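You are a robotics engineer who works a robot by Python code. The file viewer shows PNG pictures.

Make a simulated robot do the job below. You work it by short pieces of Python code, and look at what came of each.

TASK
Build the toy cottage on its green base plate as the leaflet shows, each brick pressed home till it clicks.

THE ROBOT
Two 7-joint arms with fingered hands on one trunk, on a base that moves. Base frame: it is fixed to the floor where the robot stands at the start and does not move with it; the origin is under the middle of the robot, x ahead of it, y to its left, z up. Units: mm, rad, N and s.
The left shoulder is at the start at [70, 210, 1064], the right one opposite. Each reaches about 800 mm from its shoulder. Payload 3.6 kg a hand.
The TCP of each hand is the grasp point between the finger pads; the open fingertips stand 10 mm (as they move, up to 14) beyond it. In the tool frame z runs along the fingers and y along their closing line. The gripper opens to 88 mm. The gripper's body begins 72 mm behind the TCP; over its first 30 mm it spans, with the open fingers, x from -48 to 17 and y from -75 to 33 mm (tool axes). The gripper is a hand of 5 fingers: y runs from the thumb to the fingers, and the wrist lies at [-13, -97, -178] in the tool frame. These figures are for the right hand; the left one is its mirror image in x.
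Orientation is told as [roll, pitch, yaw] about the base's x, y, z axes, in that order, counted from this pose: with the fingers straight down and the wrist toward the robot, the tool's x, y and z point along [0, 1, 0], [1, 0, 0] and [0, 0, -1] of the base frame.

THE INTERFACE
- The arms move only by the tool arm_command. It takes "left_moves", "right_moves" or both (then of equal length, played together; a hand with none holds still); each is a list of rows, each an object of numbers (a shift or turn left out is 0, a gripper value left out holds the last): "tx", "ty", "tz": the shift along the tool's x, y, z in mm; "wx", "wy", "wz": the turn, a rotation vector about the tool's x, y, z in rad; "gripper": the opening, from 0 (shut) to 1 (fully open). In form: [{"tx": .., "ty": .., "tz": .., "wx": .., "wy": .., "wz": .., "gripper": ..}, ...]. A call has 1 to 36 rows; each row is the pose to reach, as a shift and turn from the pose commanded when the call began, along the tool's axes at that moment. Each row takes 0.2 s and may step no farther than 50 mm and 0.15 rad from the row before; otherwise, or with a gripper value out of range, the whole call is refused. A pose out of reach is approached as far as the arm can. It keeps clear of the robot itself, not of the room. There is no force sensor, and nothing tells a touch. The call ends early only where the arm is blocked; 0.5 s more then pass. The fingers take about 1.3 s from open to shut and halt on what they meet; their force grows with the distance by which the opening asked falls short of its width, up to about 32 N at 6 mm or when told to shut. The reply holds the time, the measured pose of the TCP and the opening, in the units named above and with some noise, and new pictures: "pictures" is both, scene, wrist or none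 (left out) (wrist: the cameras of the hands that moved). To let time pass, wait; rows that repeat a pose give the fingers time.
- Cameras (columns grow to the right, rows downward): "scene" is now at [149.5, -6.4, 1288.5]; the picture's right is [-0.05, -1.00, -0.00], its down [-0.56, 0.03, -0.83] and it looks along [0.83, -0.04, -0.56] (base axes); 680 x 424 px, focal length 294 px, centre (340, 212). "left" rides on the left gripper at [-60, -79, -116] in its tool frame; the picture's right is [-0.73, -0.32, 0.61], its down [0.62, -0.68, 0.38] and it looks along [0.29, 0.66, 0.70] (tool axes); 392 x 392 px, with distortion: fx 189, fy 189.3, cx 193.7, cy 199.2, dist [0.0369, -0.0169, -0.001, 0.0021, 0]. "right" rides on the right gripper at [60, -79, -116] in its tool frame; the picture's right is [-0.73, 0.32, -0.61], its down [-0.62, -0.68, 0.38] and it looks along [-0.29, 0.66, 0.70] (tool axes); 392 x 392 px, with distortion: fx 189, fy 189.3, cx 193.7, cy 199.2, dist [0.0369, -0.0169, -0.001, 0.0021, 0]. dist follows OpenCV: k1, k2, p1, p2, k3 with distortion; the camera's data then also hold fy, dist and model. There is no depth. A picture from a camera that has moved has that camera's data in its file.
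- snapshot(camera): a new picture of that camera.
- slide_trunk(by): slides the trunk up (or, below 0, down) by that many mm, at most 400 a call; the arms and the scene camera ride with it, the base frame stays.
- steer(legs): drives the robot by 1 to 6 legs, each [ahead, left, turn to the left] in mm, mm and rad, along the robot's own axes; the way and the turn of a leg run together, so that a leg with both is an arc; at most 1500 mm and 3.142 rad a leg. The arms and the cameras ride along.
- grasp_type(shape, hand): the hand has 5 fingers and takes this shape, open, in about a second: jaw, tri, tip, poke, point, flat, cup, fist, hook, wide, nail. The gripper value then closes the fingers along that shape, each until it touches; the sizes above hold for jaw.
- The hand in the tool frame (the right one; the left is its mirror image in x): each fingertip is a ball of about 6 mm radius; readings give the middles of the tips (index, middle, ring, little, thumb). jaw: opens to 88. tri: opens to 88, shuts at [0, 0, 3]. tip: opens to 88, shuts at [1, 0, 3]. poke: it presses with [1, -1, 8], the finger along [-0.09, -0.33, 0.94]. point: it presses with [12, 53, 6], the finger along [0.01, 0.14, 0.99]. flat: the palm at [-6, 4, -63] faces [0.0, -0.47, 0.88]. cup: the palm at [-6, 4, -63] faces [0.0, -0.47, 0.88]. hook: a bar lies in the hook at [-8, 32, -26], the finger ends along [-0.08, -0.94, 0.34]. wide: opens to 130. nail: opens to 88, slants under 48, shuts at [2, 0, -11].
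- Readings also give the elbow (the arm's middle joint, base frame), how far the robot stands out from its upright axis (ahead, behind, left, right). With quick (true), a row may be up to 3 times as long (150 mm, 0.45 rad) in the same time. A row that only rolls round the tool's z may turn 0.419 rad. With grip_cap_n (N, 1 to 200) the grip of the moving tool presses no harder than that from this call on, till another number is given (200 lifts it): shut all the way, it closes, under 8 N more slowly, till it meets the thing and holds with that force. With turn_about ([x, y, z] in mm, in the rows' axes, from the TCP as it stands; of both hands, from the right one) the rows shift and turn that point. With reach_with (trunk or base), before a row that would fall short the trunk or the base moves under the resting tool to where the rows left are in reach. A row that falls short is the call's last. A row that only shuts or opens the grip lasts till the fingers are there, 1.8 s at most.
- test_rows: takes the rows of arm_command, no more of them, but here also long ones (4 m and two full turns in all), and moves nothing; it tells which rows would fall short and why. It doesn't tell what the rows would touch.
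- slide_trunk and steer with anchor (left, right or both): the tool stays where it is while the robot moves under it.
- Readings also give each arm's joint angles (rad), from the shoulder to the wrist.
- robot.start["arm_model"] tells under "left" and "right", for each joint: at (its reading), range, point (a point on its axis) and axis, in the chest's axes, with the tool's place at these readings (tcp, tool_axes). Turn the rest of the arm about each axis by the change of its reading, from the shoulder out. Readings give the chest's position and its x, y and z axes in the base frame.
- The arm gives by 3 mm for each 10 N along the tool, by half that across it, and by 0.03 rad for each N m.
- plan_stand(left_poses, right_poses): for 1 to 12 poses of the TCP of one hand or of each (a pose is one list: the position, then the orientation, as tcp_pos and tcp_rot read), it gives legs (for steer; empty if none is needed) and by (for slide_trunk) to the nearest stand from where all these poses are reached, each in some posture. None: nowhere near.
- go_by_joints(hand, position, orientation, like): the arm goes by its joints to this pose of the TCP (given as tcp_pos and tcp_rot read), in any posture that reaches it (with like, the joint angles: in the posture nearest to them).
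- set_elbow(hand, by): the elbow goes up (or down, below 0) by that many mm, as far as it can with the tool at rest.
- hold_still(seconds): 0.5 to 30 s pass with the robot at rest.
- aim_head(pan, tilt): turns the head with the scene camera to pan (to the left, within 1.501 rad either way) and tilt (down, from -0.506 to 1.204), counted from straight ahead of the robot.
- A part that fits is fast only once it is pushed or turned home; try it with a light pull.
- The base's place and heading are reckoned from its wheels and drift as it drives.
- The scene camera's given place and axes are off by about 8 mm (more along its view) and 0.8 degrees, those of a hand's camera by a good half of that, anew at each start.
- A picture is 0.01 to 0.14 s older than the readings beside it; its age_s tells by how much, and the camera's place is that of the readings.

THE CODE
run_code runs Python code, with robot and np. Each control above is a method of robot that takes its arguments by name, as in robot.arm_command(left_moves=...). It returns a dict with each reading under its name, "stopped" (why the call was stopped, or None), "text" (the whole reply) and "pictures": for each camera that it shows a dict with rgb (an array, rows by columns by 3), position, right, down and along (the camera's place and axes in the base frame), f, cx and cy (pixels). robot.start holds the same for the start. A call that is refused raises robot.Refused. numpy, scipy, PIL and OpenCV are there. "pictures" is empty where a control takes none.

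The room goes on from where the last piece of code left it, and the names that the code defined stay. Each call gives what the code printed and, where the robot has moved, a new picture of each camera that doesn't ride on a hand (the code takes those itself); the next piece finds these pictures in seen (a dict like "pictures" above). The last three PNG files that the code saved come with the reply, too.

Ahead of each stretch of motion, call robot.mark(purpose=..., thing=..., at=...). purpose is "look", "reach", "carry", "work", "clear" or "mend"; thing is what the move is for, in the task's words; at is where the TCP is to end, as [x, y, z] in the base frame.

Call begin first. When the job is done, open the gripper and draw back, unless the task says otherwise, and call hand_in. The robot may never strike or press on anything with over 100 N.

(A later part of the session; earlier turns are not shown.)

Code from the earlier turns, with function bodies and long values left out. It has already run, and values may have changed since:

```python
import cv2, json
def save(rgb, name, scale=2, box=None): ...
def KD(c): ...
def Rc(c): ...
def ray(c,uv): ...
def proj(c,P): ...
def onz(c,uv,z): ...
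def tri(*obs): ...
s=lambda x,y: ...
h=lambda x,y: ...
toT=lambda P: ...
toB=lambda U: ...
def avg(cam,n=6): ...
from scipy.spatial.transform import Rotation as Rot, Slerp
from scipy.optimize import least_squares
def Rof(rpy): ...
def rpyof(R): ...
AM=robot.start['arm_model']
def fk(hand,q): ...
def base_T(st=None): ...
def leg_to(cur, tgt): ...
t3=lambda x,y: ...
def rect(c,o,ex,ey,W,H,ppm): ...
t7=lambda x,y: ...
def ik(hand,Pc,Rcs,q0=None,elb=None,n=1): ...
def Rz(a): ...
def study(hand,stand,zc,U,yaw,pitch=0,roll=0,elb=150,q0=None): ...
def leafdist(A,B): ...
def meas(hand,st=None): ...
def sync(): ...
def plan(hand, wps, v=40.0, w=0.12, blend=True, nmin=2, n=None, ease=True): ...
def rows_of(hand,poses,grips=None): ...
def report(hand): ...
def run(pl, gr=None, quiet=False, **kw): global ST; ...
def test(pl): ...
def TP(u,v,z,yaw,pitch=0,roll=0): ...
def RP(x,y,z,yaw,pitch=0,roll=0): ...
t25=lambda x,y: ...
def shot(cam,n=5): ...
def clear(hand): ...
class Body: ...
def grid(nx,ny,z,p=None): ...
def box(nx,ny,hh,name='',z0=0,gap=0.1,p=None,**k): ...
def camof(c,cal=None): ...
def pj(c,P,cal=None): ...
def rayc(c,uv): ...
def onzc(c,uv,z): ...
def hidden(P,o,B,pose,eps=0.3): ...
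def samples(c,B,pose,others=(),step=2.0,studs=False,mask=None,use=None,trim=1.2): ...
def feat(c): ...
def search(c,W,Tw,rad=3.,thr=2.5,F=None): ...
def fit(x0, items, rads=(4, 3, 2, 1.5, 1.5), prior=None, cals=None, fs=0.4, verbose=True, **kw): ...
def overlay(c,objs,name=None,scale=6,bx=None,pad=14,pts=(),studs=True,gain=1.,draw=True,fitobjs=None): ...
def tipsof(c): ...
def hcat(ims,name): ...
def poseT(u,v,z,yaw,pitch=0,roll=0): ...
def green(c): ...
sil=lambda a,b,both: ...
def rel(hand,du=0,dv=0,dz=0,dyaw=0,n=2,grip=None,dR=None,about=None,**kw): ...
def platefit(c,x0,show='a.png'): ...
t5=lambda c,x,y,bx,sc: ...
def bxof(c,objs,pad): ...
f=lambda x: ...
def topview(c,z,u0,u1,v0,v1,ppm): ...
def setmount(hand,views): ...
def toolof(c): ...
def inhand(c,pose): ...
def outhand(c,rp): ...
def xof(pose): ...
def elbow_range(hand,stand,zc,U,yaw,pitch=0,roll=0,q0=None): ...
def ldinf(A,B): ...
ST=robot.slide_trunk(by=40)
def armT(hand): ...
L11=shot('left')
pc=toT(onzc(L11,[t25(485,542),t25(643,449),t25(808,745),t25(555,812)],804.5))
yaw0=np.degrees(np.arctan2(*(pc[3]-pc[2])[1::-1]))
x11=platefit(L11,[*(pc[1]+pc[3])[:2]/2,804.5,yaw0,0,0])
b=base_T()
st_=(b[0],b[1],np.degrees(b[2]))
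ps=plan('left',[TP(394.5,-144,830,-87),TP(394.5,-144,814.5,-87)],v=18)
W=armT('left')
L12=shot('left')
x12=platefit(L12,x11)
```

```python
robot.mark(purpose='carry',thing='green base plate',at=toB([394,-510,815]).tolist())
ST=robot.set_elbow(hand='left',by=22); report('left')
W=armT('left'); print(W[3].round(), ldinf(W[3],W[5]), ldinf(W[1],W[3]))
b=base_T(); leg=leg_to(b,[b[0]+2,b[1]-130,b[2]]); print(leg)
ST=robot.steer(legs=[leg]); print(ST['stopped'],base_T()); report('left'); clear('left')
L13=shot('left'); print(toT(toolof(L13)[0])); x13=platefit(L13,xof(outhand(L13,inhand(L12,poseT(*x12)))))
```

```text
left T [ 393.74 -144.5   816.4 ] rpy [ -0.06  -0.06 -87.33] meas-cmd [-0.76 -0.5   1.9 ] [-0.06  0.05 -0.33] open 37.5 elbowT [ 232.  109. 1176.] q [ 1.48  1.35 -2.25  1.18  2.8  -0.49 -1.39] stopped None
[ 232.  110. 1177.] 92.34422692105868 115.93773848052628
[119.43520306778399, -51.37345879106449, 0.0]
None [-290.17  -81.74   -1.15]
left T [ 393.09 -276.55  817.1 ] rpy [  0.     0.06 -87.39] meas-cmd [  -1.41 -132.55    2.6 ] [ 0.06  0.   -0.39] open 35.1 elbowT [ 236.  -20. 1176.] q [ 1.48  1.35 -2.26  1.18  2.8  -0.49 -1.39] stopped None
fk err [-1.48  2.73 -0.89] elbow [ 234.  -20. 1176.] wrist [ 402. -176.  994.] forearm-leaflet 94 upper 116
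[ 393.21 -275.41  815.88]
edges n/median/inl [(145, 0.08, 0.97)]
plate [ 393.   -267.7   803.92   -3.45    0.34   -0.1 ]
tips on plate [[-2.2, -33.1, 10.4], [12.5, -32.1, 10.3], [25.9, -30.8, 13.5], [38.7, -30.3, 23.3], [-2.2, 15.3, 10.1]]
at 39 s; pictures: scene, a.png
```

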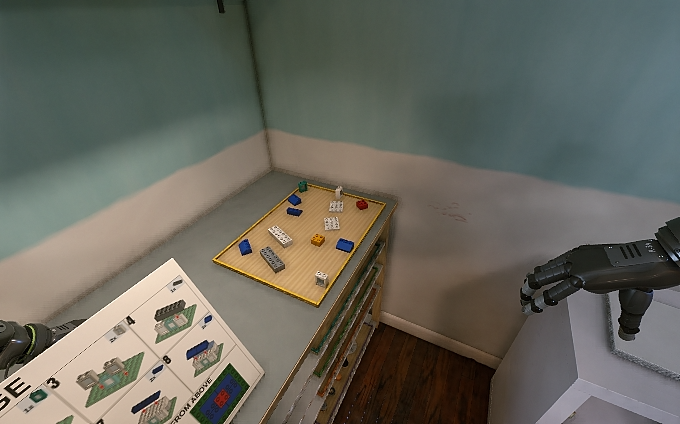

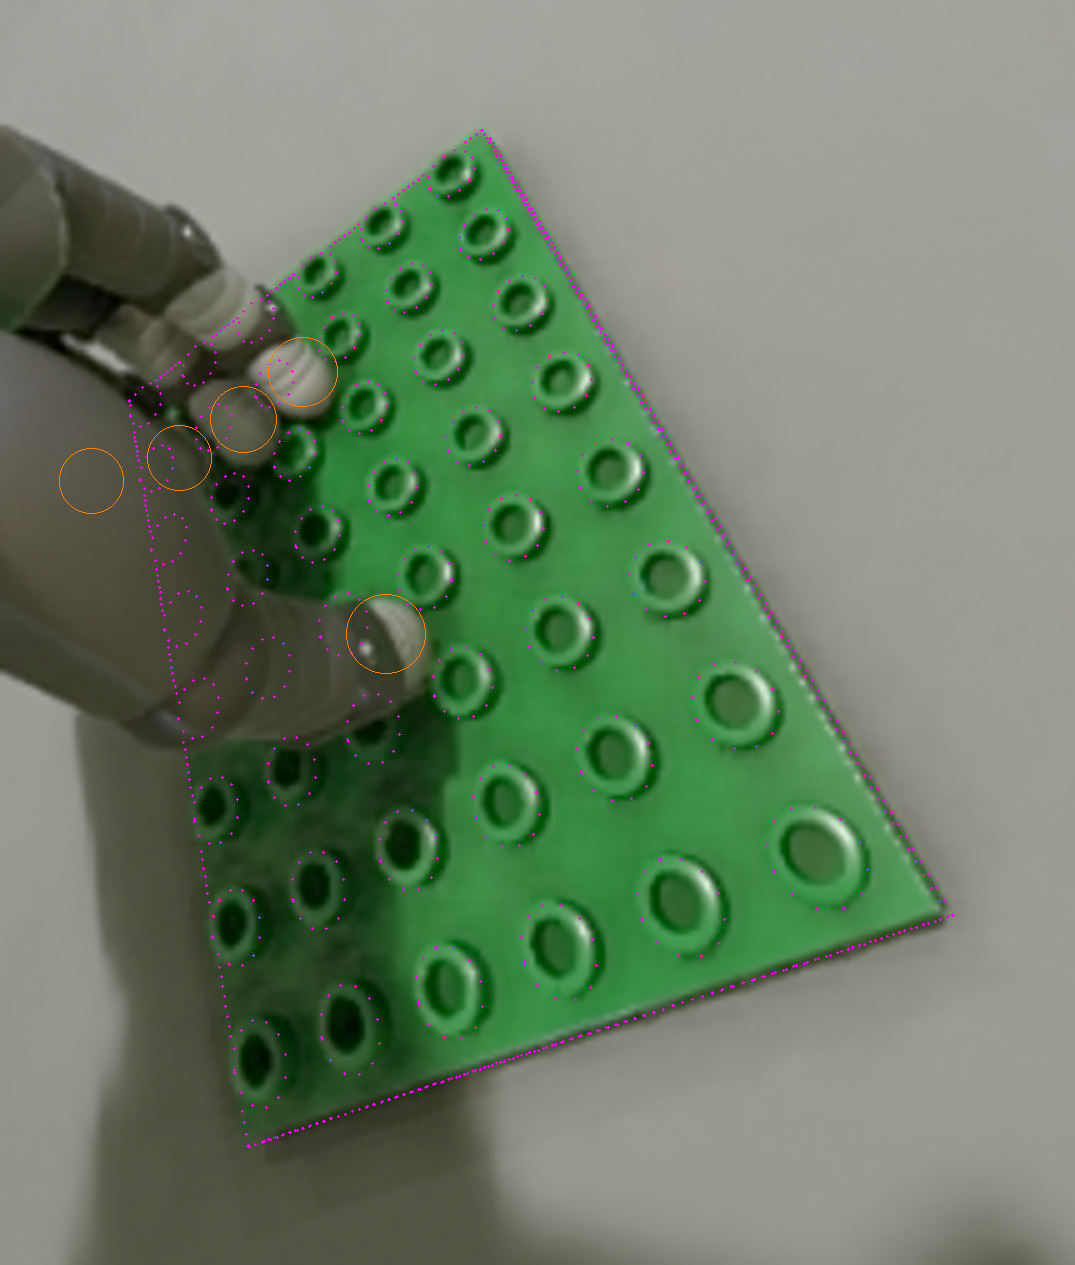

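```python
save(L13['rgb'],'b.png',2.5)
b=base_T(); leg=leg_to(b,[b[0]-3,b[1]-238,b[2]]); print(leg)
ST=robot.steer(legs=[leg]); print(ST['stopped'],base_T()); sync(); report('left'); clear('left')
L14=shot('left'); print(toT(toolof(L14)[0])); x14=platefit(L14,xof(outhand(L14,inhand(L13,poseT(*x13)))),None)
save(L14['rgb'],'a.png',2.5); S6=shot('scene'); save(S6['rgb'],'b.png',2)
```

```text
[216.1321041654795, -99.69911508635532, 0.0]
None [-292.16 -317.01   -1.15]
left T [ 394.04 -510.06  816.4 ] rpy [ -0.11  -0.06 -87.5 ] meas-cmd [0. 0. 0.] [0. 0. 0.] open 37.2 elbowT [ 232. -259. 1175.] q [ 1.49  1.35 -2.26  1.18  2.8  -0.49 -1.38] stopped None
fk err [-0.09 -0.32  0.34] elbow [ 235. -257. 1177.] wrist [ 402. -413.  994.] forearm-leaflet 94 upper 116
[ 393.04 -512.03  815.56]
edges n/median/inl [(143, 0.08, 0.91)]
plate [ 393.24 -505.36  803.     -3.34   -0.37   -0.21]
tips on plate [[-2.0, -30.6, 10.9], [13.0, -28.0, 10.3], [26.4, -26.7, 13.4], [39.3, -26.3, 23.0], [-1.1, 19.9, 11.5]]
at 42 s; pictures: scene, a.png, b.png
```

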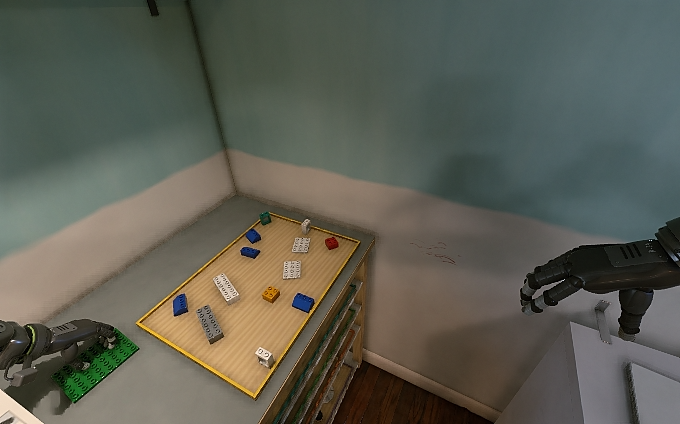

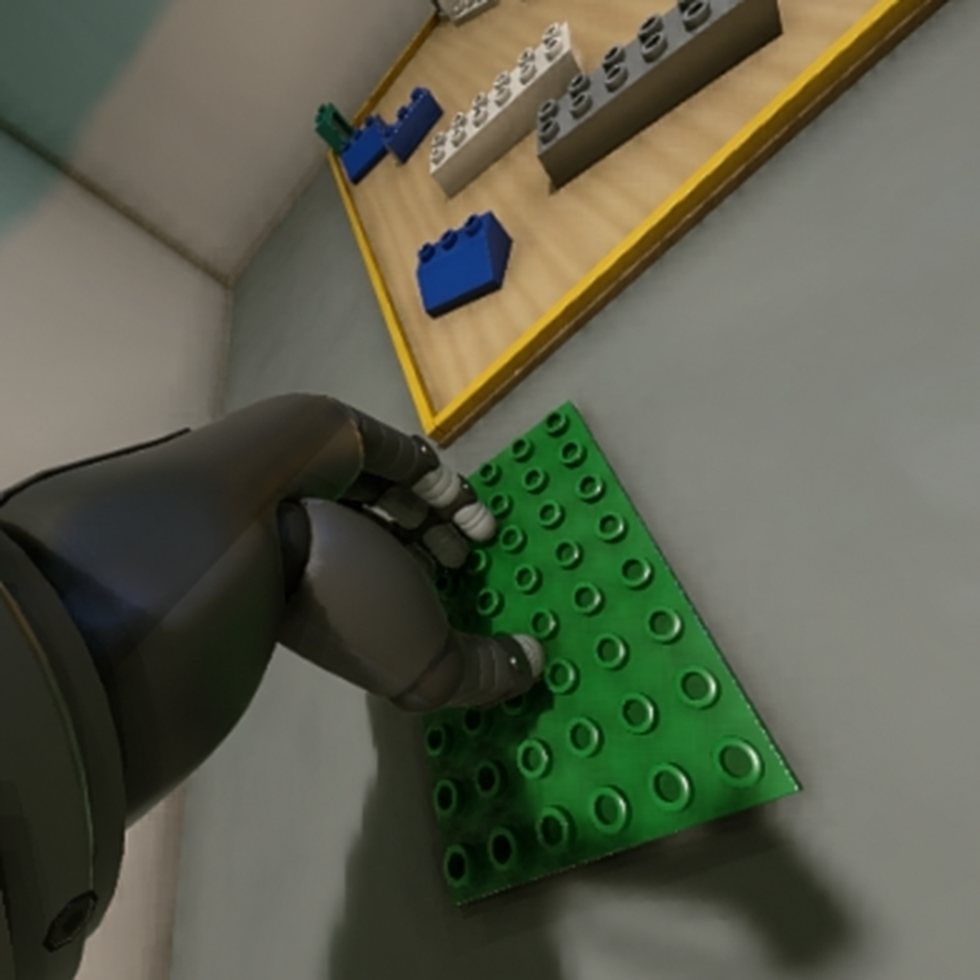

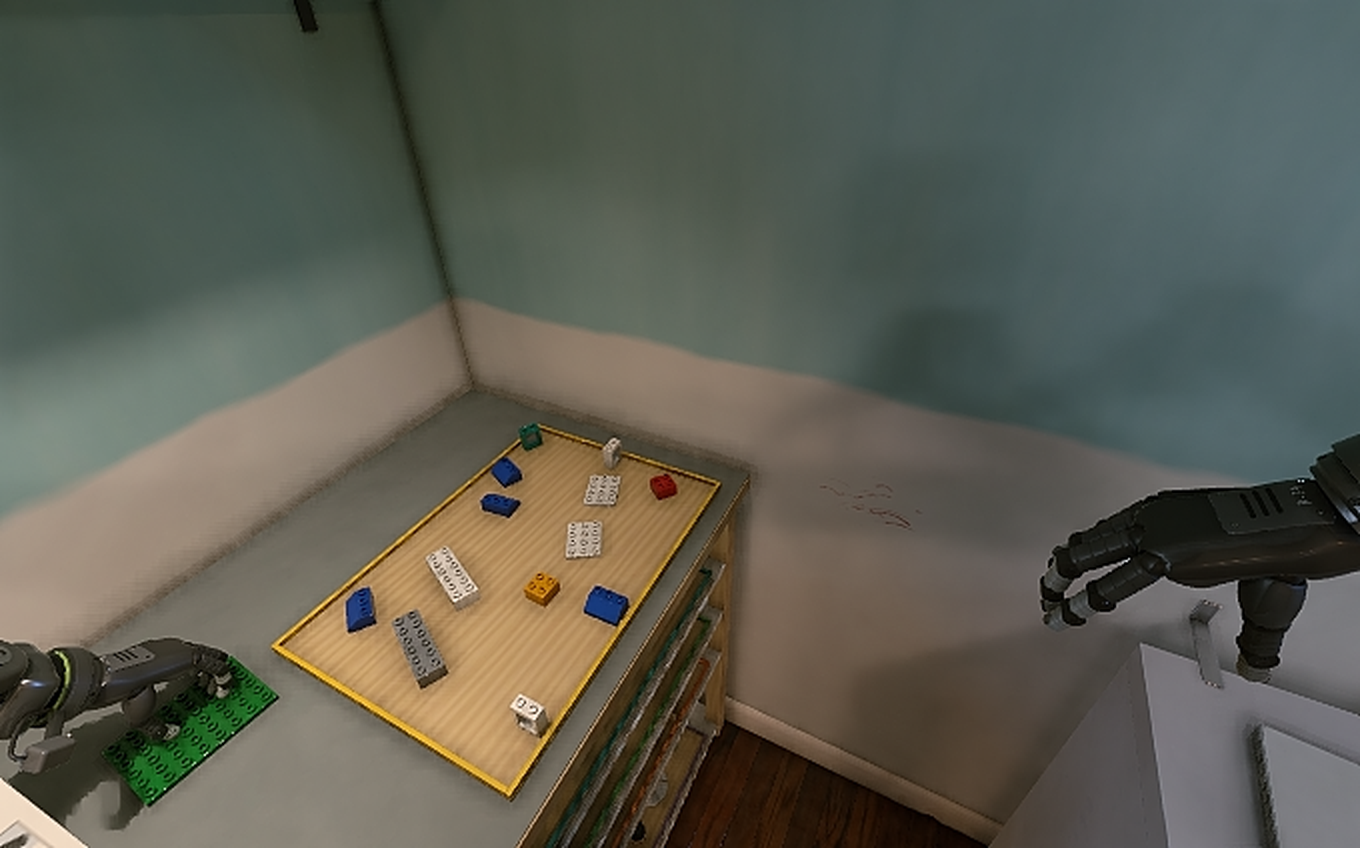

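```python
def slope(H=19.2,lip=3.4,top=16.,gap=0.1):
    a=24-gap; # long axis x, slope falls toward +y
    prof=[(-16+gap,0),(16-gap,0),(16-gap,lip),(-16+top,H),(-16+gap,H)]
    return Body([(x,y,z) for x in(-a,a) for y,z in prof],[(i*16,-8,H) for i in(-1,0,1)],name='slope',sh=4.4)
P3=lambda c,uv,z:toT(onzc(c,uv,z))
print('tray edge',P3(L14,[t25(440,447),t25(945,0)],801))
print('slope',P3(L14,[t25(432,317),t25(502,287),t25(513,240)],805))
print('grey',P3(L14,[t25(556,190),t25(782,35)],805))
def fitpiece(views,B,x0,z=None,rads=(4,3,2,1.5,1.5),others=(),**op):
    if z is None: return fit(x0,lambda x:[(c,B,poseT(*x),others,op) for c in views],rads=rads)
    x=fit(x0,lambda x:[(c,B,poseT(x[0],x[1],z,x[2]),others,op) for c in views],rads=rads); return np.array([x[0],x[1],z,x[2]])
xs=fit([336,-686,805,-32,19.2,3.4,16],lambda x:[(L14,slope(x[4],x[5],x[6]),poseT(*x[:4]),[],{})],rads=(5,4,3,2,1.5),prior=lambda x:[(x[2]-805)/3]) if 0 else None
xs=fitpiece([L14],slope(),[336,-686,805,-32],rads=(6,5,4,3,2,1.5)); print(xs,fit.sd)
overlay(L14,[(slope(),poseT(*xs))],'a.png',16,gain=1.8,pad=8)
B26=box(6,2,19.2,'2x6',sh=4.4)
xg=fitpiece([L14],B26,[232,-685,805,-22],rads=(6,5,4,3,2,1.5)); print(xg,fit.sd)
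xw=fitpiece([L14],B26,[275,-780,805,-22],rads=(6,5,4,3,2,1.5),others=[(B26,poseT(*xg))]); print(xw,fit.sd)
overlay(L14,[(B26,poseT(*xg)),(B26,poseT(*xw))],'b.png',9,gain=1.3,pad=8)
topview(S6,815,20,420,-1160,-590,2.3).save('c.png')
```

```text
tray edge [[ 401.26 -599.13  801.  ]
 [ 180.86 -599.37  801.  ]]
slope [[ 376.27 -683.67  805.  ]
 [ 337.13 -654.41  805.  ]
 [ 319.52 -679.12  805.  ]]
grey [[ 290.16 -683.24  805.  ]
 [ 203.81 -642.13  805.  ]]
edges n/median/inl [(109, 0.4, 0.59)]
[ 337.84 -626.84  832.92  -35.82] [0.12 0.63 0.32 0.39]
edges n/median/inl [(112, 0.13, 0.79)]
[ 239.1  -661.23  812.36  -24.63] [0.2  0.96 0.46 0.21]
edges n/median/inl [(140, 0.15, 0.94)]
[ 281.08 -770.77  804.91  -22.59] [0.16 0.65 0.24 0.27]
at 42 s; pictures: a.png, b.png, c.png
```

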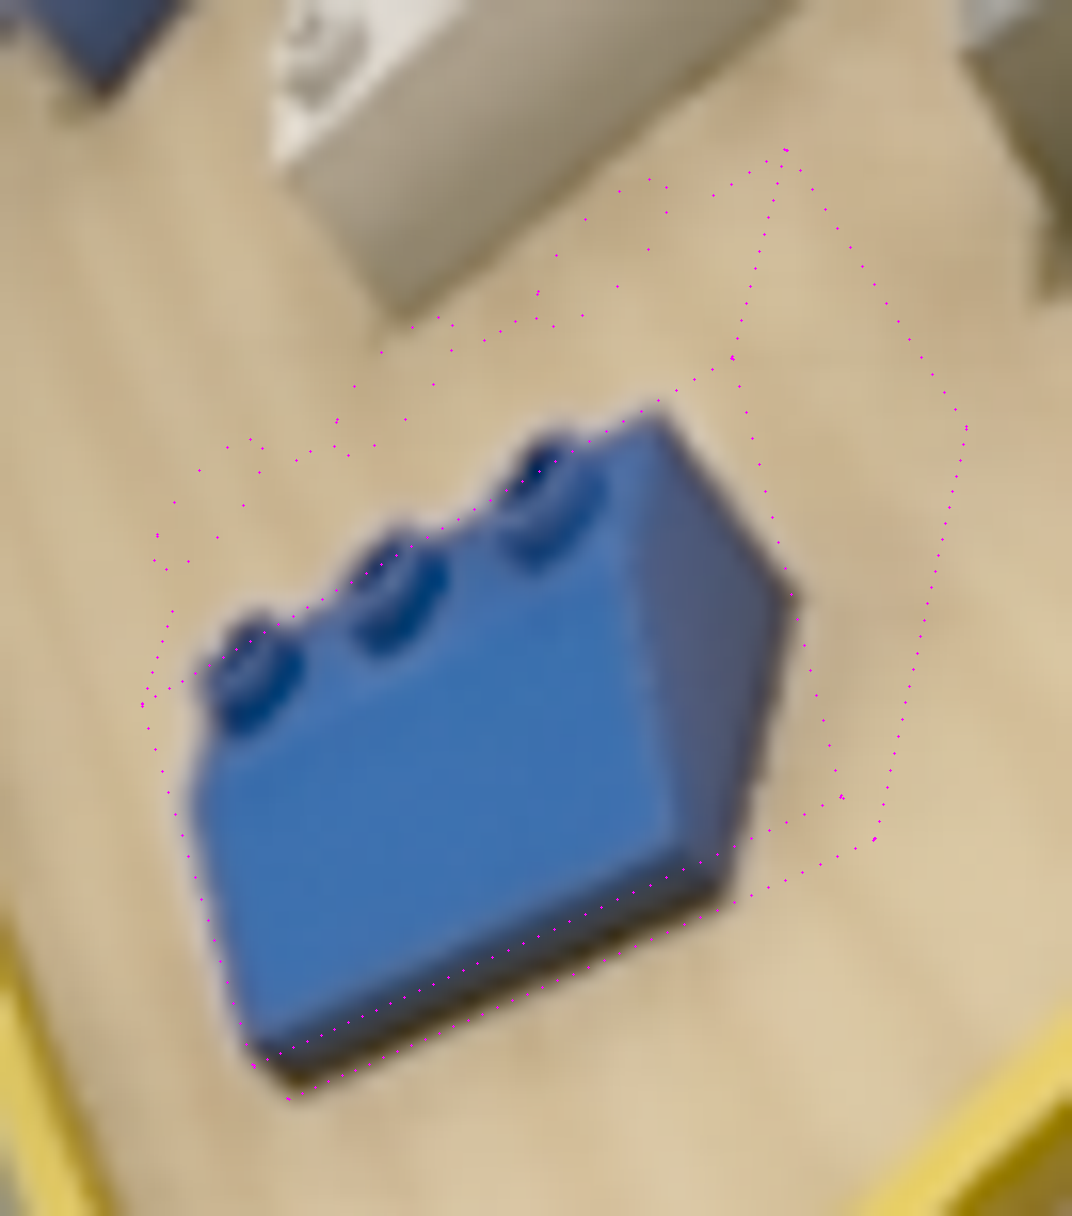

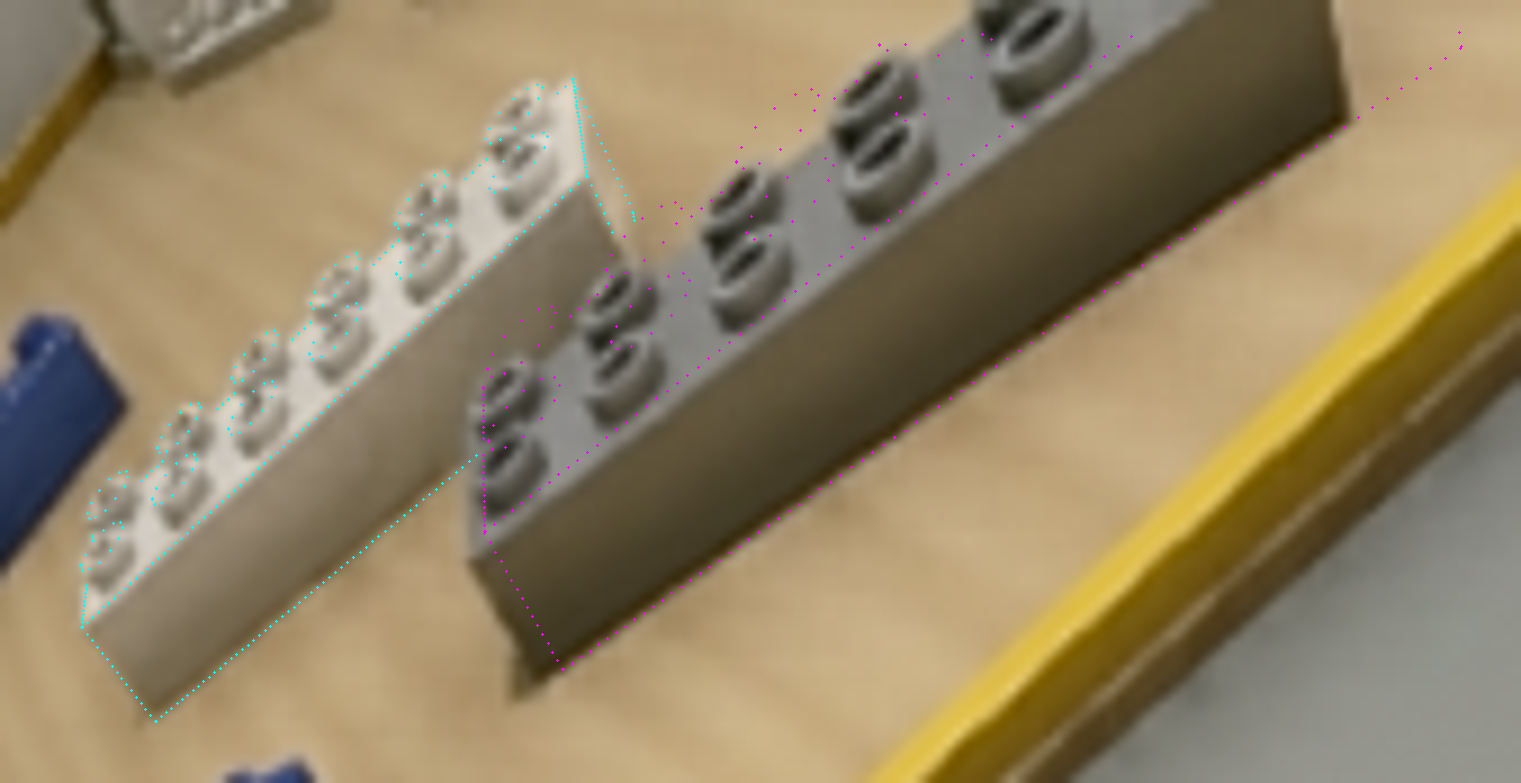

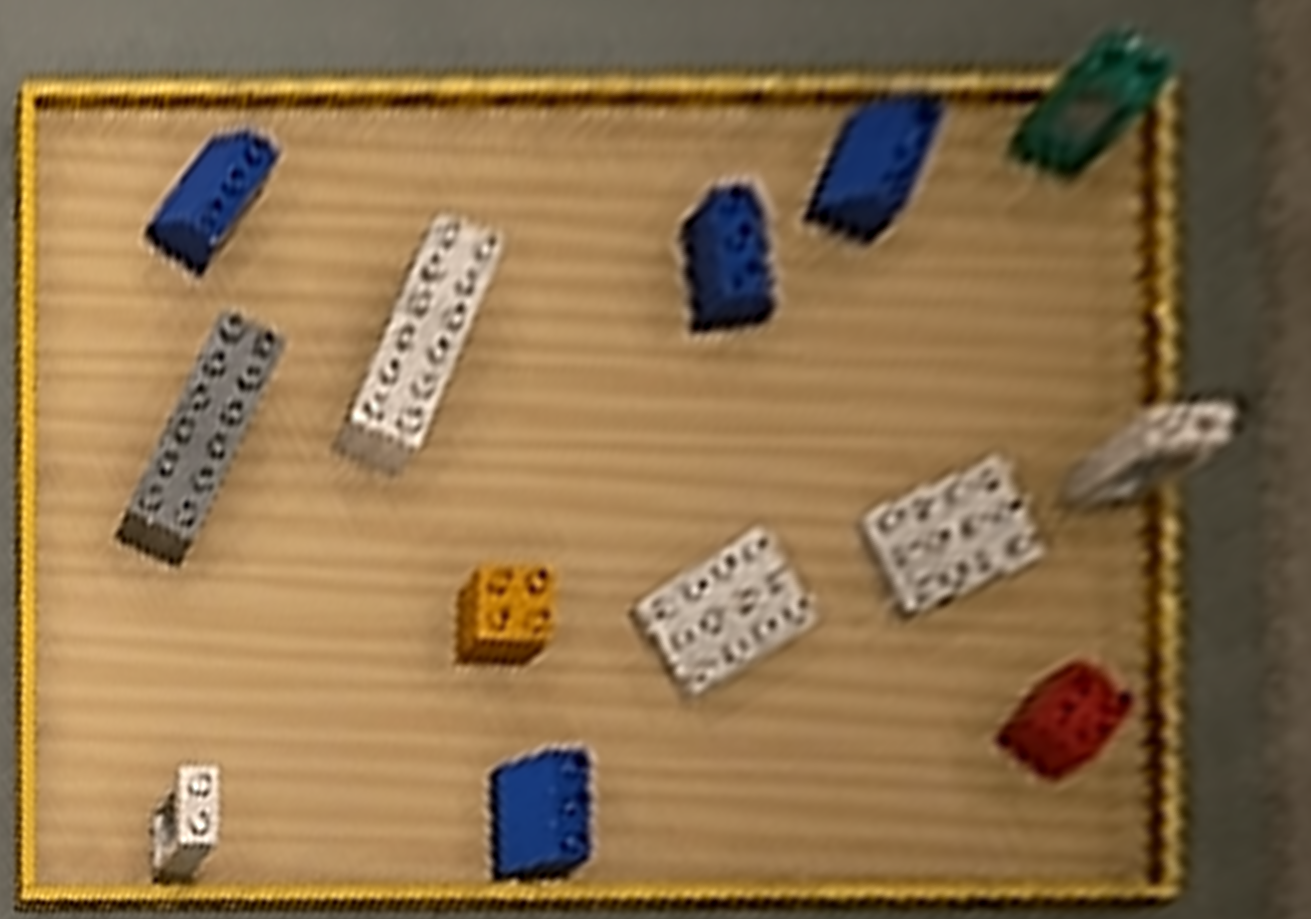

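```python
def grads(c,sig=0.8):
    k=('g',sig)
    if k not in c:
        F=np.asarray(c['rgb'],np.float32); F=cv2.GaussianBlur(F,(0,0),sig)
        c[k]=(cv2.Sobel(F,cv2.CV_32F,1,0,ksize=1)/2,cv2.Sobel(F,cv2.CV_32F,0,1,ksize=1)/2)
    return c[k]
def escore(c,P,Tn,pose,sig=0.8):
    W=P@pose[1].T+pose[0]; uv=pj(c,W); tg=pj(c,W+0.2*Tn@pose[1].T)-uv; tg/=np.linalg.norm(tg,axis=1)[:,None]+1e-9
    gx,gy=grads(c,sig); u=uv[:,0].astype(np.float32)[None]; v=uv[:,1].astype(np.float32)[None]
    a_=cv2.remap(gx,u,v,cv2.INTER_LINEAR)[0]; b_=cv2.remap(gy,u,v,cv2.INTER_LINEAR)[0]
    gn=np.linalg.norm(-tg[:,1:2]*a_+tg[:,0:1]*b_,axis=1); gt=np.linalg.norm(tg[:,0:1]*a_+tg[:,1:2]*b_,axis=1)
    return np.sqrt(np.maximum(gn-gt,0)).mean()
def coarse(views,B,x0,du=12,dv=12,dy=9,st=1.5,sy=3,others=(),**op):
    sm=[samples(c,B,poseT(*x0),others,step=3,**op) for c in views]; best=(-1,None)
    for y in np.arange(-dy,dy+.1,sy):
        R=poseT(0,0,0,x0[3]+y)[1]
        for a_ in np.arange(-du,du+.1,st):
            for b_ in np.arange(-dv,dv+.1,st):
                t=toB([x0[0]+a_,x0[1]+b_,x0[2]]); sc=sum(escore(c,P,Tn,(t,R)) for c,(P,Tn) in zip(views,sm) if len(P))
                if sc>best[0]: best=(sc,[x0[0]+a_,x0[1]+b_,x0[2],x0[3]+y])
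    return np.array(best[1])
def find(views,B,x0,freez=False,others=(),ck={},**op):
    x=coarse(views,B,x0,others=others,**ck,**op)
    if freez: return fitpiece(views,B,x,rads=(2.5,2,1.5,1.5),others=others,**op)
    return fitpiece(views,B,x[[0,1,3]],z=x0[2],rads=(2.5,2,1.5,1.5),others=others,**op)
xs=find([L14],slope(lip=4.6),[347,-682,805,-36]); print(xs)
xs2=fit([*xs,19.2,4.6,16],lambda x:[(L14,SLP,poseT(*x[:4]),[],{})],rads=(1.5,)) if 0 else None
xg=find([L14],B26,[240,-677,805,-24]); print(xg)
hcat([overlay(L14,[(slope(lip=4.6),poseT(*xs))],None,12,gain=1.8,pad=6),overlay(L14,[(B26,poseT(*xg))],None,7,gain=1.3,pad=6)],'a.png')
SLP=slope(lip=4.6); WIN=box(2,1,38.4,'win',sh=4.4); P34=box(4,3,6.4,'plate34',sh=4.4); B22=box(2,2,19.2,'2x2',sh=4.4)
tv=lambda x,y:(420-y/2.3,-590-x/2.3)
PCS=dict(door=(WIN,[*tv(1065,135),805,-115]),s1=(SLP,[*tv(865,180),805,-22]),s2=(SLP,[*tv(730,265),805,185]),s3=(SLP,[*tv(208,205),805,-34]),white=(B26,[*tv(412,345),805,-23]),grey=(B26,[*tv(198,440),805,-24]),orange=(B22,[*tv(500,615),805,0]),s4=(SLP,[*tv(533,815),805,3]),win1=(WIN,[*tv(180,838),805,0]),win2=(WIN,[*tv(1115,475),805,-75]),pl1=(P34,[*tv(955,533),805,-62]),pl2=(P34,[*tv(727,608),805,-57]),red=(B22,[*tv(1058,722),805,-38]))
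X0={}
for k,(B,x0) in PCS.items():
    X0[k]=find([S6],B,x0,ck=dict(du=8,dv=8,dy=12,st=2,sy=4)); print(k,X0[k])
overlay(S6,[(PCS[k][0],poseT(*X0[k])) for k in X0],'b.png',7,pad=6,studs=False)
```

```text
edges n/median/inl [(133, 0.4, 0.63)]
[ 348.11 -680.9   805.    -35.93]
edges n/median/inl [(124, 0.24, 0.96)]
[ 240.01 -676.47  805.    -24.32]
edges n/median/inl [(113, 0.32, 0.81)]
door [  361.39 -1052.09   805.    -125.94]
edges n/median/inl [(149, 0.23, 0.87)]
s1 [ 347.32 -968.69  805.    -21.31]
edges n/median/inl [(144, 0.19, 0.76)]
s2 [ 306.16 -911.21  805.    187.89]
edges n/median/inl [(156, 0.21, 0.9)]
s3 [ 333.66 -681.41  805.    -35.54]
edges n/median/inl [(205, 0.15, 0.78)]
white [ 266.89 -770.51  805.    -23.3 ]
edges n/median/inl [(149, 0.18, 0.91)]
grey [ 227.22 -676.27  805.    -25.24]
edges n/median/inl [(109, 0.18, 0.93)]
orange [ 150.31 -808.26  805.     -1.91]
edges n/median/inl [(147, 0.23, 0.74)]
s4 [  63.61 -823.85  805.      1.32]
edges n/median/inl [(123, 0.17, 0.8)]
win1 [  54.51 -665.5   805.     -0.39]
edges n/median/inl [(115, 0.26, 0.81)]
win2 [  210.97 -1073.36   805.     -82.56]
edges n/median/inl [(158, 0.21, 0.85)]
pl1 [  187.94 -1006.43   805.     -66.13]
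edges n/median/inl [(159, 0.17, 0.96)]
pl2 [ 154.51 -907.56  805.    -58.84]
edges n/median/inl [(108, 0.19, 0.82)]
red [  104.16 -1050.78   805.     -38.78]
at 42 s; pictures: a.png, b.png
```

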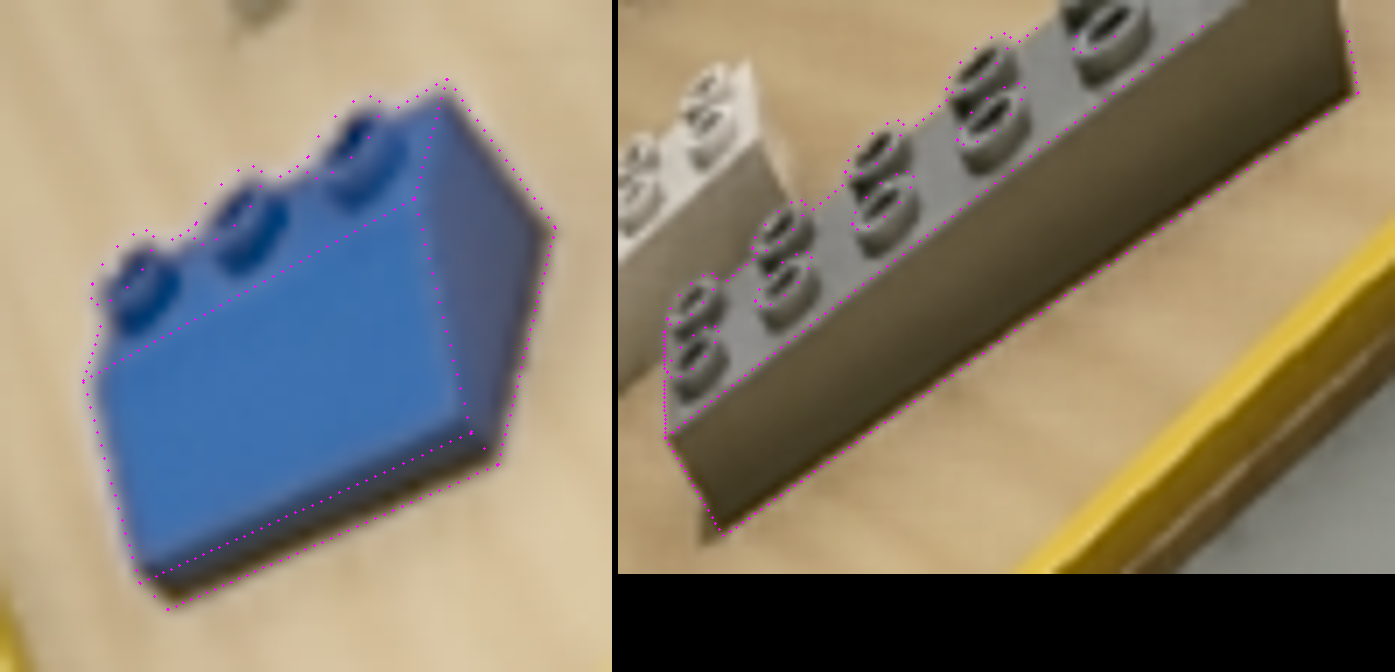

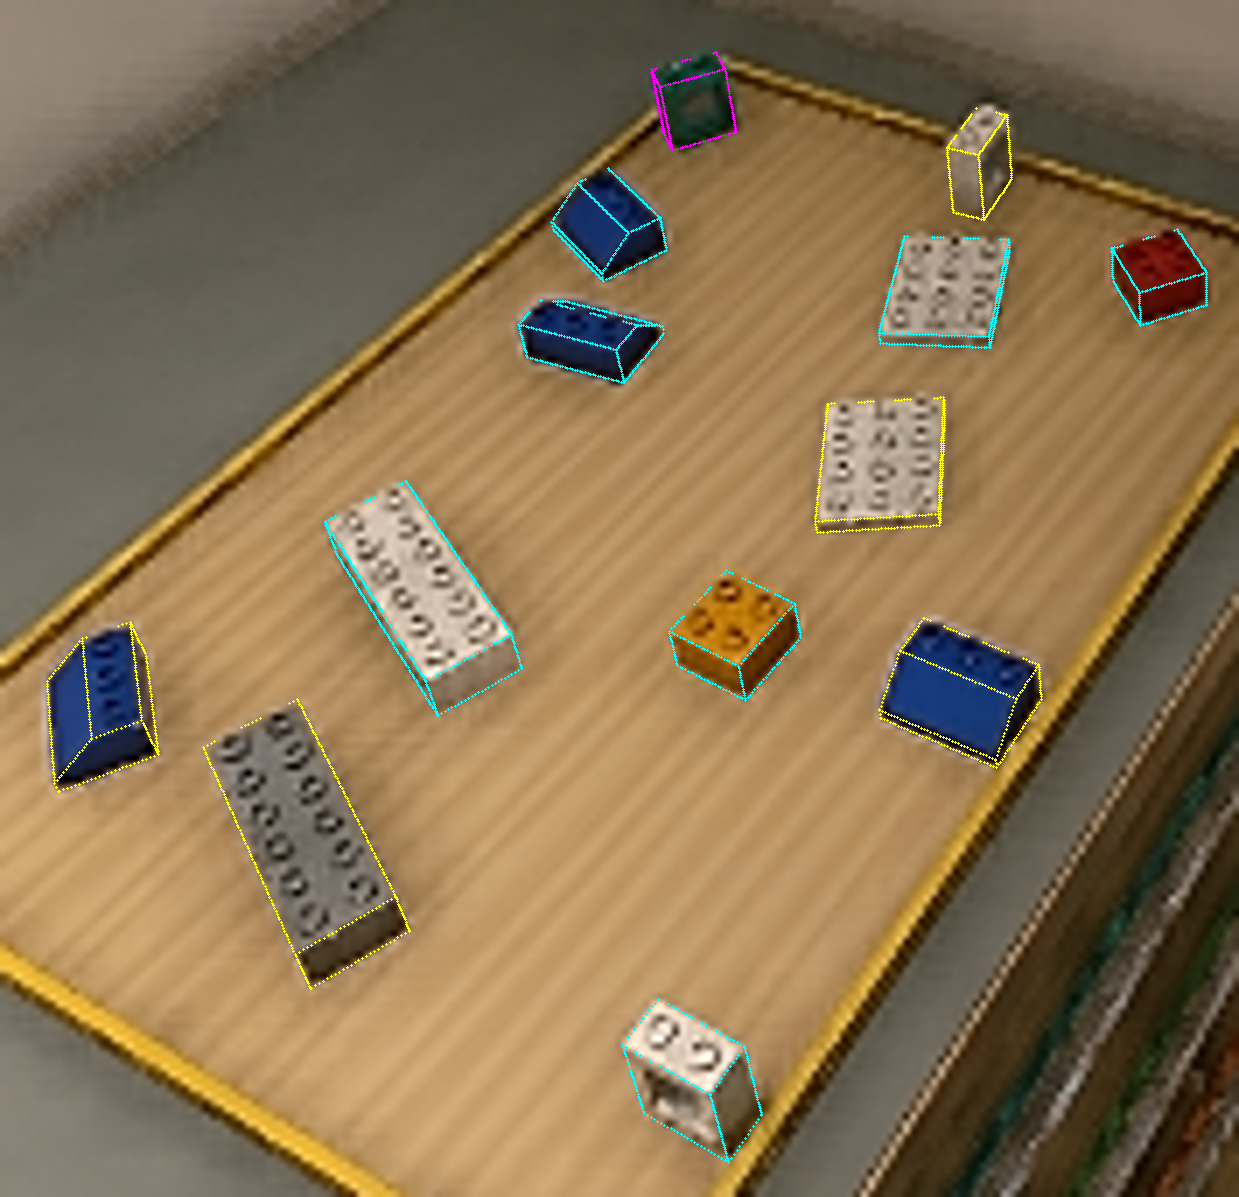

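```python
print('wall',P3(S6,[h(750,468),h(470,388)],800),'shelf',P3(S6,h(1141,645),755), 'wall floor',P3(S6,[h(728,720),h(960,846)],0),'sb floor',P3(S6,h(715,735),0))
G=dict(drag=(393,-505,816,87),door=(374,-1052,838,-36),door2=(374,-1052,838,54),win1=(67,-665,838,90),win2=(224,-1073,838,8),grey=(240,-676,820,-24),white=(281,-771,820,-23),pl1=(201,-1006,812,114),pl1b=(201,-1006,812,24),pl1c=(201,-1006,812,-66),pl2=(167,-908,812,121),pl2c=(167,-908,812,-59),s1=(360,-969,820,-21),s1b=(360,-969,820,69),s2=(319,-911,820,8),s3=(348,-681,820,-36),s3b=(348,-681,820,54),s4=(76,-824,820,1),s4b=(76,-824,820,91),red=(117,-1051,820,-39),c0=(110,-525,830,0),c0h=(110,-525,920,0),c90=(110,-525,820,90),c90h=(110,-525,920,90))
def swivel_set(hand,stand,zc,g):
    c=np.array([stand[0],stand[1],zc]); H=Rz(np.radians(stand[2])); Pc=H.T@(np.array(g[:3])-c); Rcs=H.T@Rof(np.radians([g[5] if len(g)>5 else 0,g[4] if len(g)>4 else 0,g[3]]))
    m=AM[hand]; lo=np.array([r[0] for r in m['range']])+0.08; hi=np.array([r[1] for r in m['range']])-0.08
    q0=np.array([1.1,1.3,-1.3,1.5,1.9,-0.8,0.]); mid=(lo+hi)/2
    def f(x):
        p,R,pts=fk(hand,x); return np.r_[p-Pc,300*Rot.from_matrix(R@Rcs.T).as_rotvec(),0.3*((x-mid)/(hi-lo)*2)**3]
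    r_=least_squares(f,q0,bounds=(lo,hi),max_nfev=60); W=fk(hand,r_.x)[2]@H.T+c
    return np.linalg.norm(r_.fun[:6]),W,r_.x
import time; t0=time.time()
for stand,zc in (((-265,-540,15),1164),((-250,-570,5),1164),((-270,-530,28),1164),((-265,-540,15),1204)):
    out=[]
    for k,g in G.items():
        e,W,q=swivel_set('right',stand,zc,g)
        out.append('%s:%s'%(k,'%.0f'%e if e>1 else 'ok(%.1f,%.1f)'%(q[3],q[5])))
    print(stand,zc,' '.join(out))
print(time.time()-t0)
```

```text
wall [[    3.71 -1169.98   800.  ]
 [  592.21 -1150.62   800.  ]] shelf [ -555.27 -1117.26   755.  ] wall floor [[    1.04 -1170.57     0.  ]
 [ -532.14 -1144.16     0.  ]] sb floor [   14.73 -1123.17     0.  ]
(-265, -540, 15) 1164 drag:ok(0.7,-1.0) door:ok(1.1,-0.8) door2:37 win1:ok(2.4,-0.7) win2:ok(1.4,-0.4) grey:ok(2.1,-1.3) white:ok(2.0,-1.2) pl1:21 pl1b:ok(1.6,-0.4) pl1c:ok(1.9,-1.1) pl2:ok(1.4,-1.3) pl2c:ok(2.2,-1.2) s1:ok(1.4,-0.7) s1b:10 s2:ok(1.6,-0.5) s3:ok(1.6,-1.3) s3b:ok(1.5,-0.7) s4:24 s4b:ok(2.1,-0.7) red:ok(2.0,-0.6) c0:ok(2.3,-1.3) c0h:8 c90:ok(2.2,-0.8) c90h:ok(2.3,-0.9)
(-250, -570, 5) 1164 drag:11 door:ok(1.2,-0.9) door2:24 win1:ok(2.3,-0.8) win2:ok(1.6,-0.4) grey:ok(2.0,-1.3) white:ok(1.9,-1.2) pl1:4 pl1b:ok(1.7,-0.3) pl1c:ok(1.9,-1.3) pl2:ok(1.5,-1.3) pl2c:14 s1:ok(1.4,-0.9) s1b:2 s2:ok(1.6,-0.7) s3:ok(1.5,-1.2) s3b:ok(1.4,-0.8) s4:32 s4b:ok(2.1,-0.8) red:ok(2.1,-0.8) c0:ok(2.2,-1.3) c0h:ok(2.3,-1.2) c90:ok(2.0,-0.8) c90h:ok(2.2,-0.8)
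(-270, -530, 28) 1164 drag:ok(1.1,-0.9) door:ok(1.1,-0.5) door2:40 win1:6 win2:ok(1.3,-0.6) grey:2 white:ok(2.1,-1.1) pl1:19 pl1b:ok(1.5,-0.5) pl1c:ok(1.9,-0.8) pl2:ok(1.4,-1.2) pl2c:ok(2.2,-1.1) s1:ok(1.4,-0.4) s1b:11 s2:ok(1.6,-0.1) s3:ok(1.8,-1.3) s3b:ok(1.6,-0.6) s4:15 s4b:ok(2.1,-0.7) red:ok(1.9,-0.4) c0:39 c0h:52 c90:ok(2.3,-0.7) c90h:10
(-265, -540, 15) 1204 drag:ok(0.4,-1.1) door:ok(1.0,-0.7) door2:45 win1:ok(2.3,-0.6) win2:ok(1.4,-0.3) grey:ok(2.0,-1.3) white:ok(1.9,-1.2) pl1:13 pl1b:ok(1.5,-0.3) pl1c:ok(1.8,-1.1) pl2:ok(1.4,-1.3) pl2c:ok(2.1,-1.3) s1:ok(1.3,-0.6) s1b:20 s2:ok(1.5,-0.4) s3:ok(1.6,-1.2) s3b:ok(1.4,-0.7) s4:ok(2.4,-0.9) s4b:ok(2.0,-0.6) red:ok(1.9,-0.6) c0:7 c0h:ok(2.4,-1.3) c90:ok(2.1,-0.8) c90h:ok(2.3,-0.8)
13.678453207015991
at 42 s; pictures: none, as the robot has not moved
```

```python
R4=shot('right'); save(R4['rgb'],'a.png',2.5)
rest=RP(275,120,930,-25)
ps=plan('left',[TP(388,-520,900,-87),TP(370,-540,1030,-87),TP(130,-545,1030,-88),rest],v=45)
print(len(ps),toT(rest[0])); t_=test({'left':ps})
```

```text
17 [ -71.14 -519.93  930.  ]
left hand would fall short: row 12, 13, 14, 15, 16, 17 (row 12: joint 4 at its end (1 is at the shoulder); short by 12.0 mm and 0.0 rad; the last pose is in reach with the trunk moved by 150.0 mm; with reach_with the robot looks for a place from which the rows are in reach)
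left fingertips at the last pose, as now bent (base frame): [[683.0, -597.0, 926.0], [693.0, -587.0, 926.0], [704.0, -578.0, 929.0], [714.0, -570.0, 939.0], [653.0, -557.0, 927.0]]
at 42 s; pictures: scene, a.png
```

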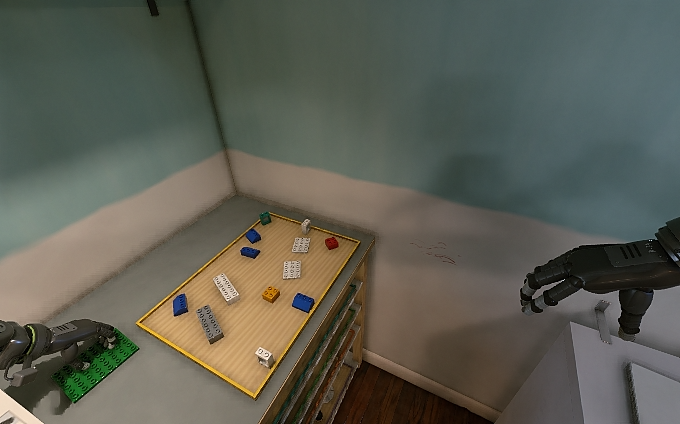

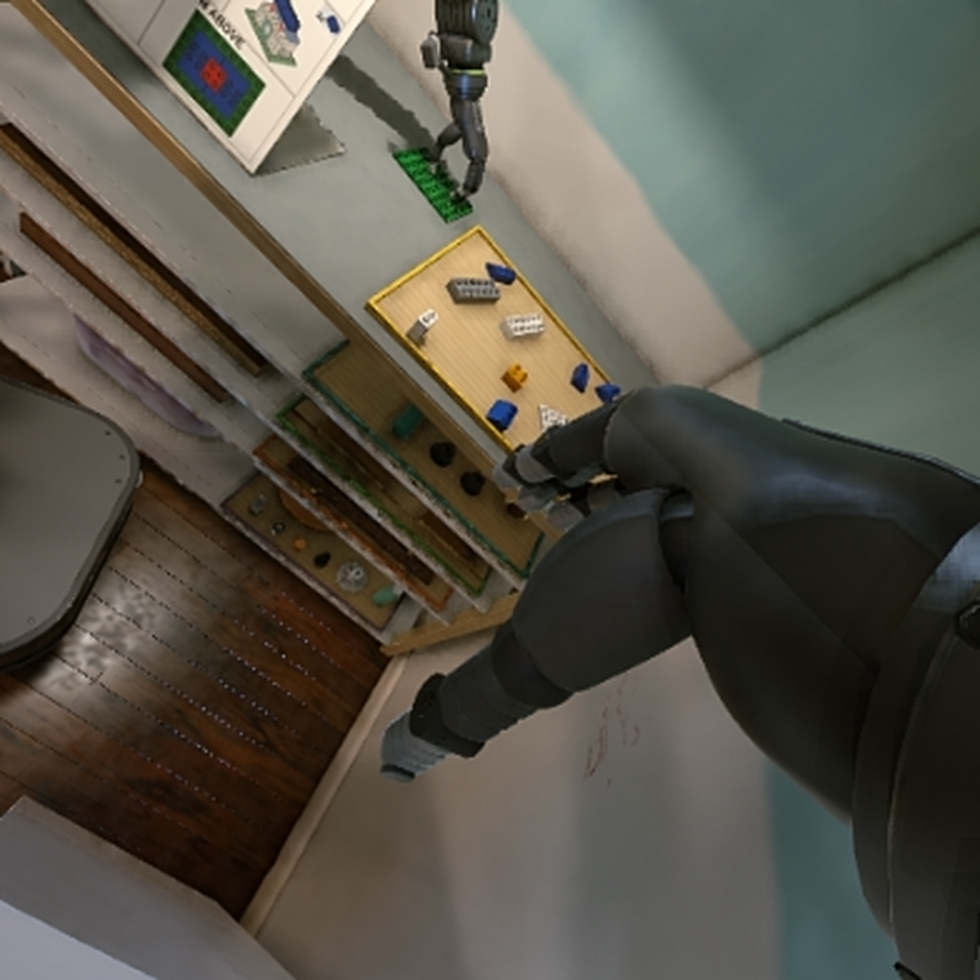

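```python
print('shelf',P3(R4,[t25(22,798),t25(240,922)],0),'sb',P3(R4,[t25(140,450),t25(385,645)],60),'leaf',P3(R4,[t25(252,174),t25(343,150)],801),'tray',P3(R4,[t25(368,303),t25(478,226)],810))
for q4 in (2.3,2.4,2.5):
    pts=fk('left',[1,1,-1,q4,1,0,0])[2]; print(q4,np.linalg.norm(pts[5]-pts[1]))
rest=RP(350,60,905,-12)
ps=plan('left',[TP(388,-520,900,-87),TP(370,-545,1030,-87),TP(140,-600,1030,-83),rest],v=45)
print(len(ps),toT(rest[0])); t_=test({'left':ps})
```

```text
shelf [[ -530.91  -702.08     0.  ]
 [ -535.13 -1149.19     0.  ]] sb [[   36.97  -368.07    60.  ]
 [   29.66 -1093.14    60.  ]] leaf [[  71.48 -400.72  801.  ]
 [ 261.9  -401.48  801.  ]] tray [[  46.66 -594.29  810.  ]
 [ 412.93 -593.39  810.  ]]
2.3 297.7237568315644
2.4 271.3072677721249
2.5 244.22355338604248
18 [ -95.66 -612.79  905.  ]
left hand would fall short: row 14, 15, 16, 17 (row 14: joint 4 at its end (1 is at the shoulder); short by 6.0 mm and 0.0 rad; another posture of the arm reaches the last pose; with reach_with the robot looks for a place from which the rows are in reach)
left fingertips at the last pose, as now bent (base frame): [[734.0, -678.0, 901.0], [742.0, -666.0, 901.0], [750.0, -655.0, 904.0], [758.0, -644.0, 914.0], [696.0, -646.0, 902.0]]
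at 42 s; pictures: scene
```

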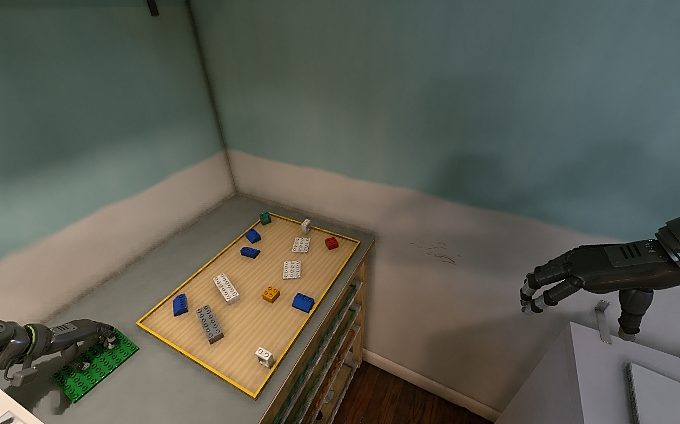

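```python
rest=RP(440,110,1115,-18,-15)
ps=plan('left',[TP(388,-520,900,-87),TP(345,-560,1060,-87,-5),rest],v=45)
print(len(ps),toT(rest[0])); t_=test({'left':ps})
if 'every row is in reach' in t_['text']:
    robot.mark(purpose='clear',thing='green base plate',at=rest[0].tolist())
    run({'left':ps},{'left':[None]*3+[0.15]*(len(ps)-3)}); clear('left'); print(ST['stands out'])
```

```text
16 [ -13.52 -674.86 1115.  ]
every row is in reach
left fingertips at the last pose, as now bent (base frame): [[834.0, -667.0, 1118.0], [843.0, -656.0, 1118.0], [852.0, -646.0, 1121.0], [859.0, -635.0, 1131.0], [801.0, -632.0, 1106.0]]
left T [ -15.16 -676.41 1114.9 ] rpy [  0.34 -15.13 -84.18] meas-cmd [-1.64 -1.55 -0.1 ] [-0.09 -0.34  0.04] open 13.8 elbowT [ 221. -363. 1271.] q [ 1.94  0.98 -1.71  2.48  0.95 -1.22  1.35] stopped None
fk err [-3.21  1.69  0.94] elbow [ 221. -365. 1270.] wrist [ -19. -532. 1262.] forearm-leaflet 208 upper 201
[482.0, 267.0, 514.0, 582.0]
at 46 s; pictures: scene
```

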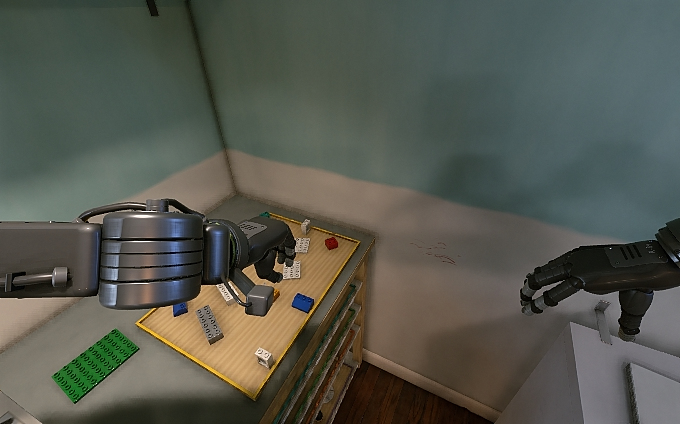

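```python
robot.mark(purpose='reach',thing='green base plate',at=toB([393,-505,816]).tolist())
b=base_T(); leg=leg_to(b,[-277,-510,np.radians(8)]); print(leg)
ST=robot.steer(legs=[leg]); print(ST['stopped'],base_T())
ST=robot.aim_head(pan=-0.45,tilt=0.92); sync(); report('left'); report('right')
S7=shot('scene'); R5=shot('right'); L15=shot('left')
save(S7['rgb'],'a.png',2); save(R5['rgb'],'b.png',2.5); save(L15['rgb'],'c.png',2)
```

```text
[114.8490359426798, -173.1540681451181, 1.293825881785057]
None [-276.65 -505.82    0.14]
left T [ 146.02 -341.48 1114.3 ] rpy [  0.23 -15.07 -10.32] meas-cmd [0. 0. 0.] [0. 0. 0.] open 13.8 elbowT [ -87.  -26. 1270.] q [ 1.94  0.99 -1.71  2.48  0.95 -1.22  1.35] stopped None
right T [ 132.64 -716.5  1109.7 ] rpy [-0.11  0.11 77.51] meas-cmd [0. 0. 0.] [0. 0. 0.] open 87.6 elbowT [  -84. -1000.  1203.] q [ 1.19  1.49 -0.87  2.18  2.04 -1.28 -0.52] stopped None
at 51 s; pictures: scene, a.png, b.png, c.png
```

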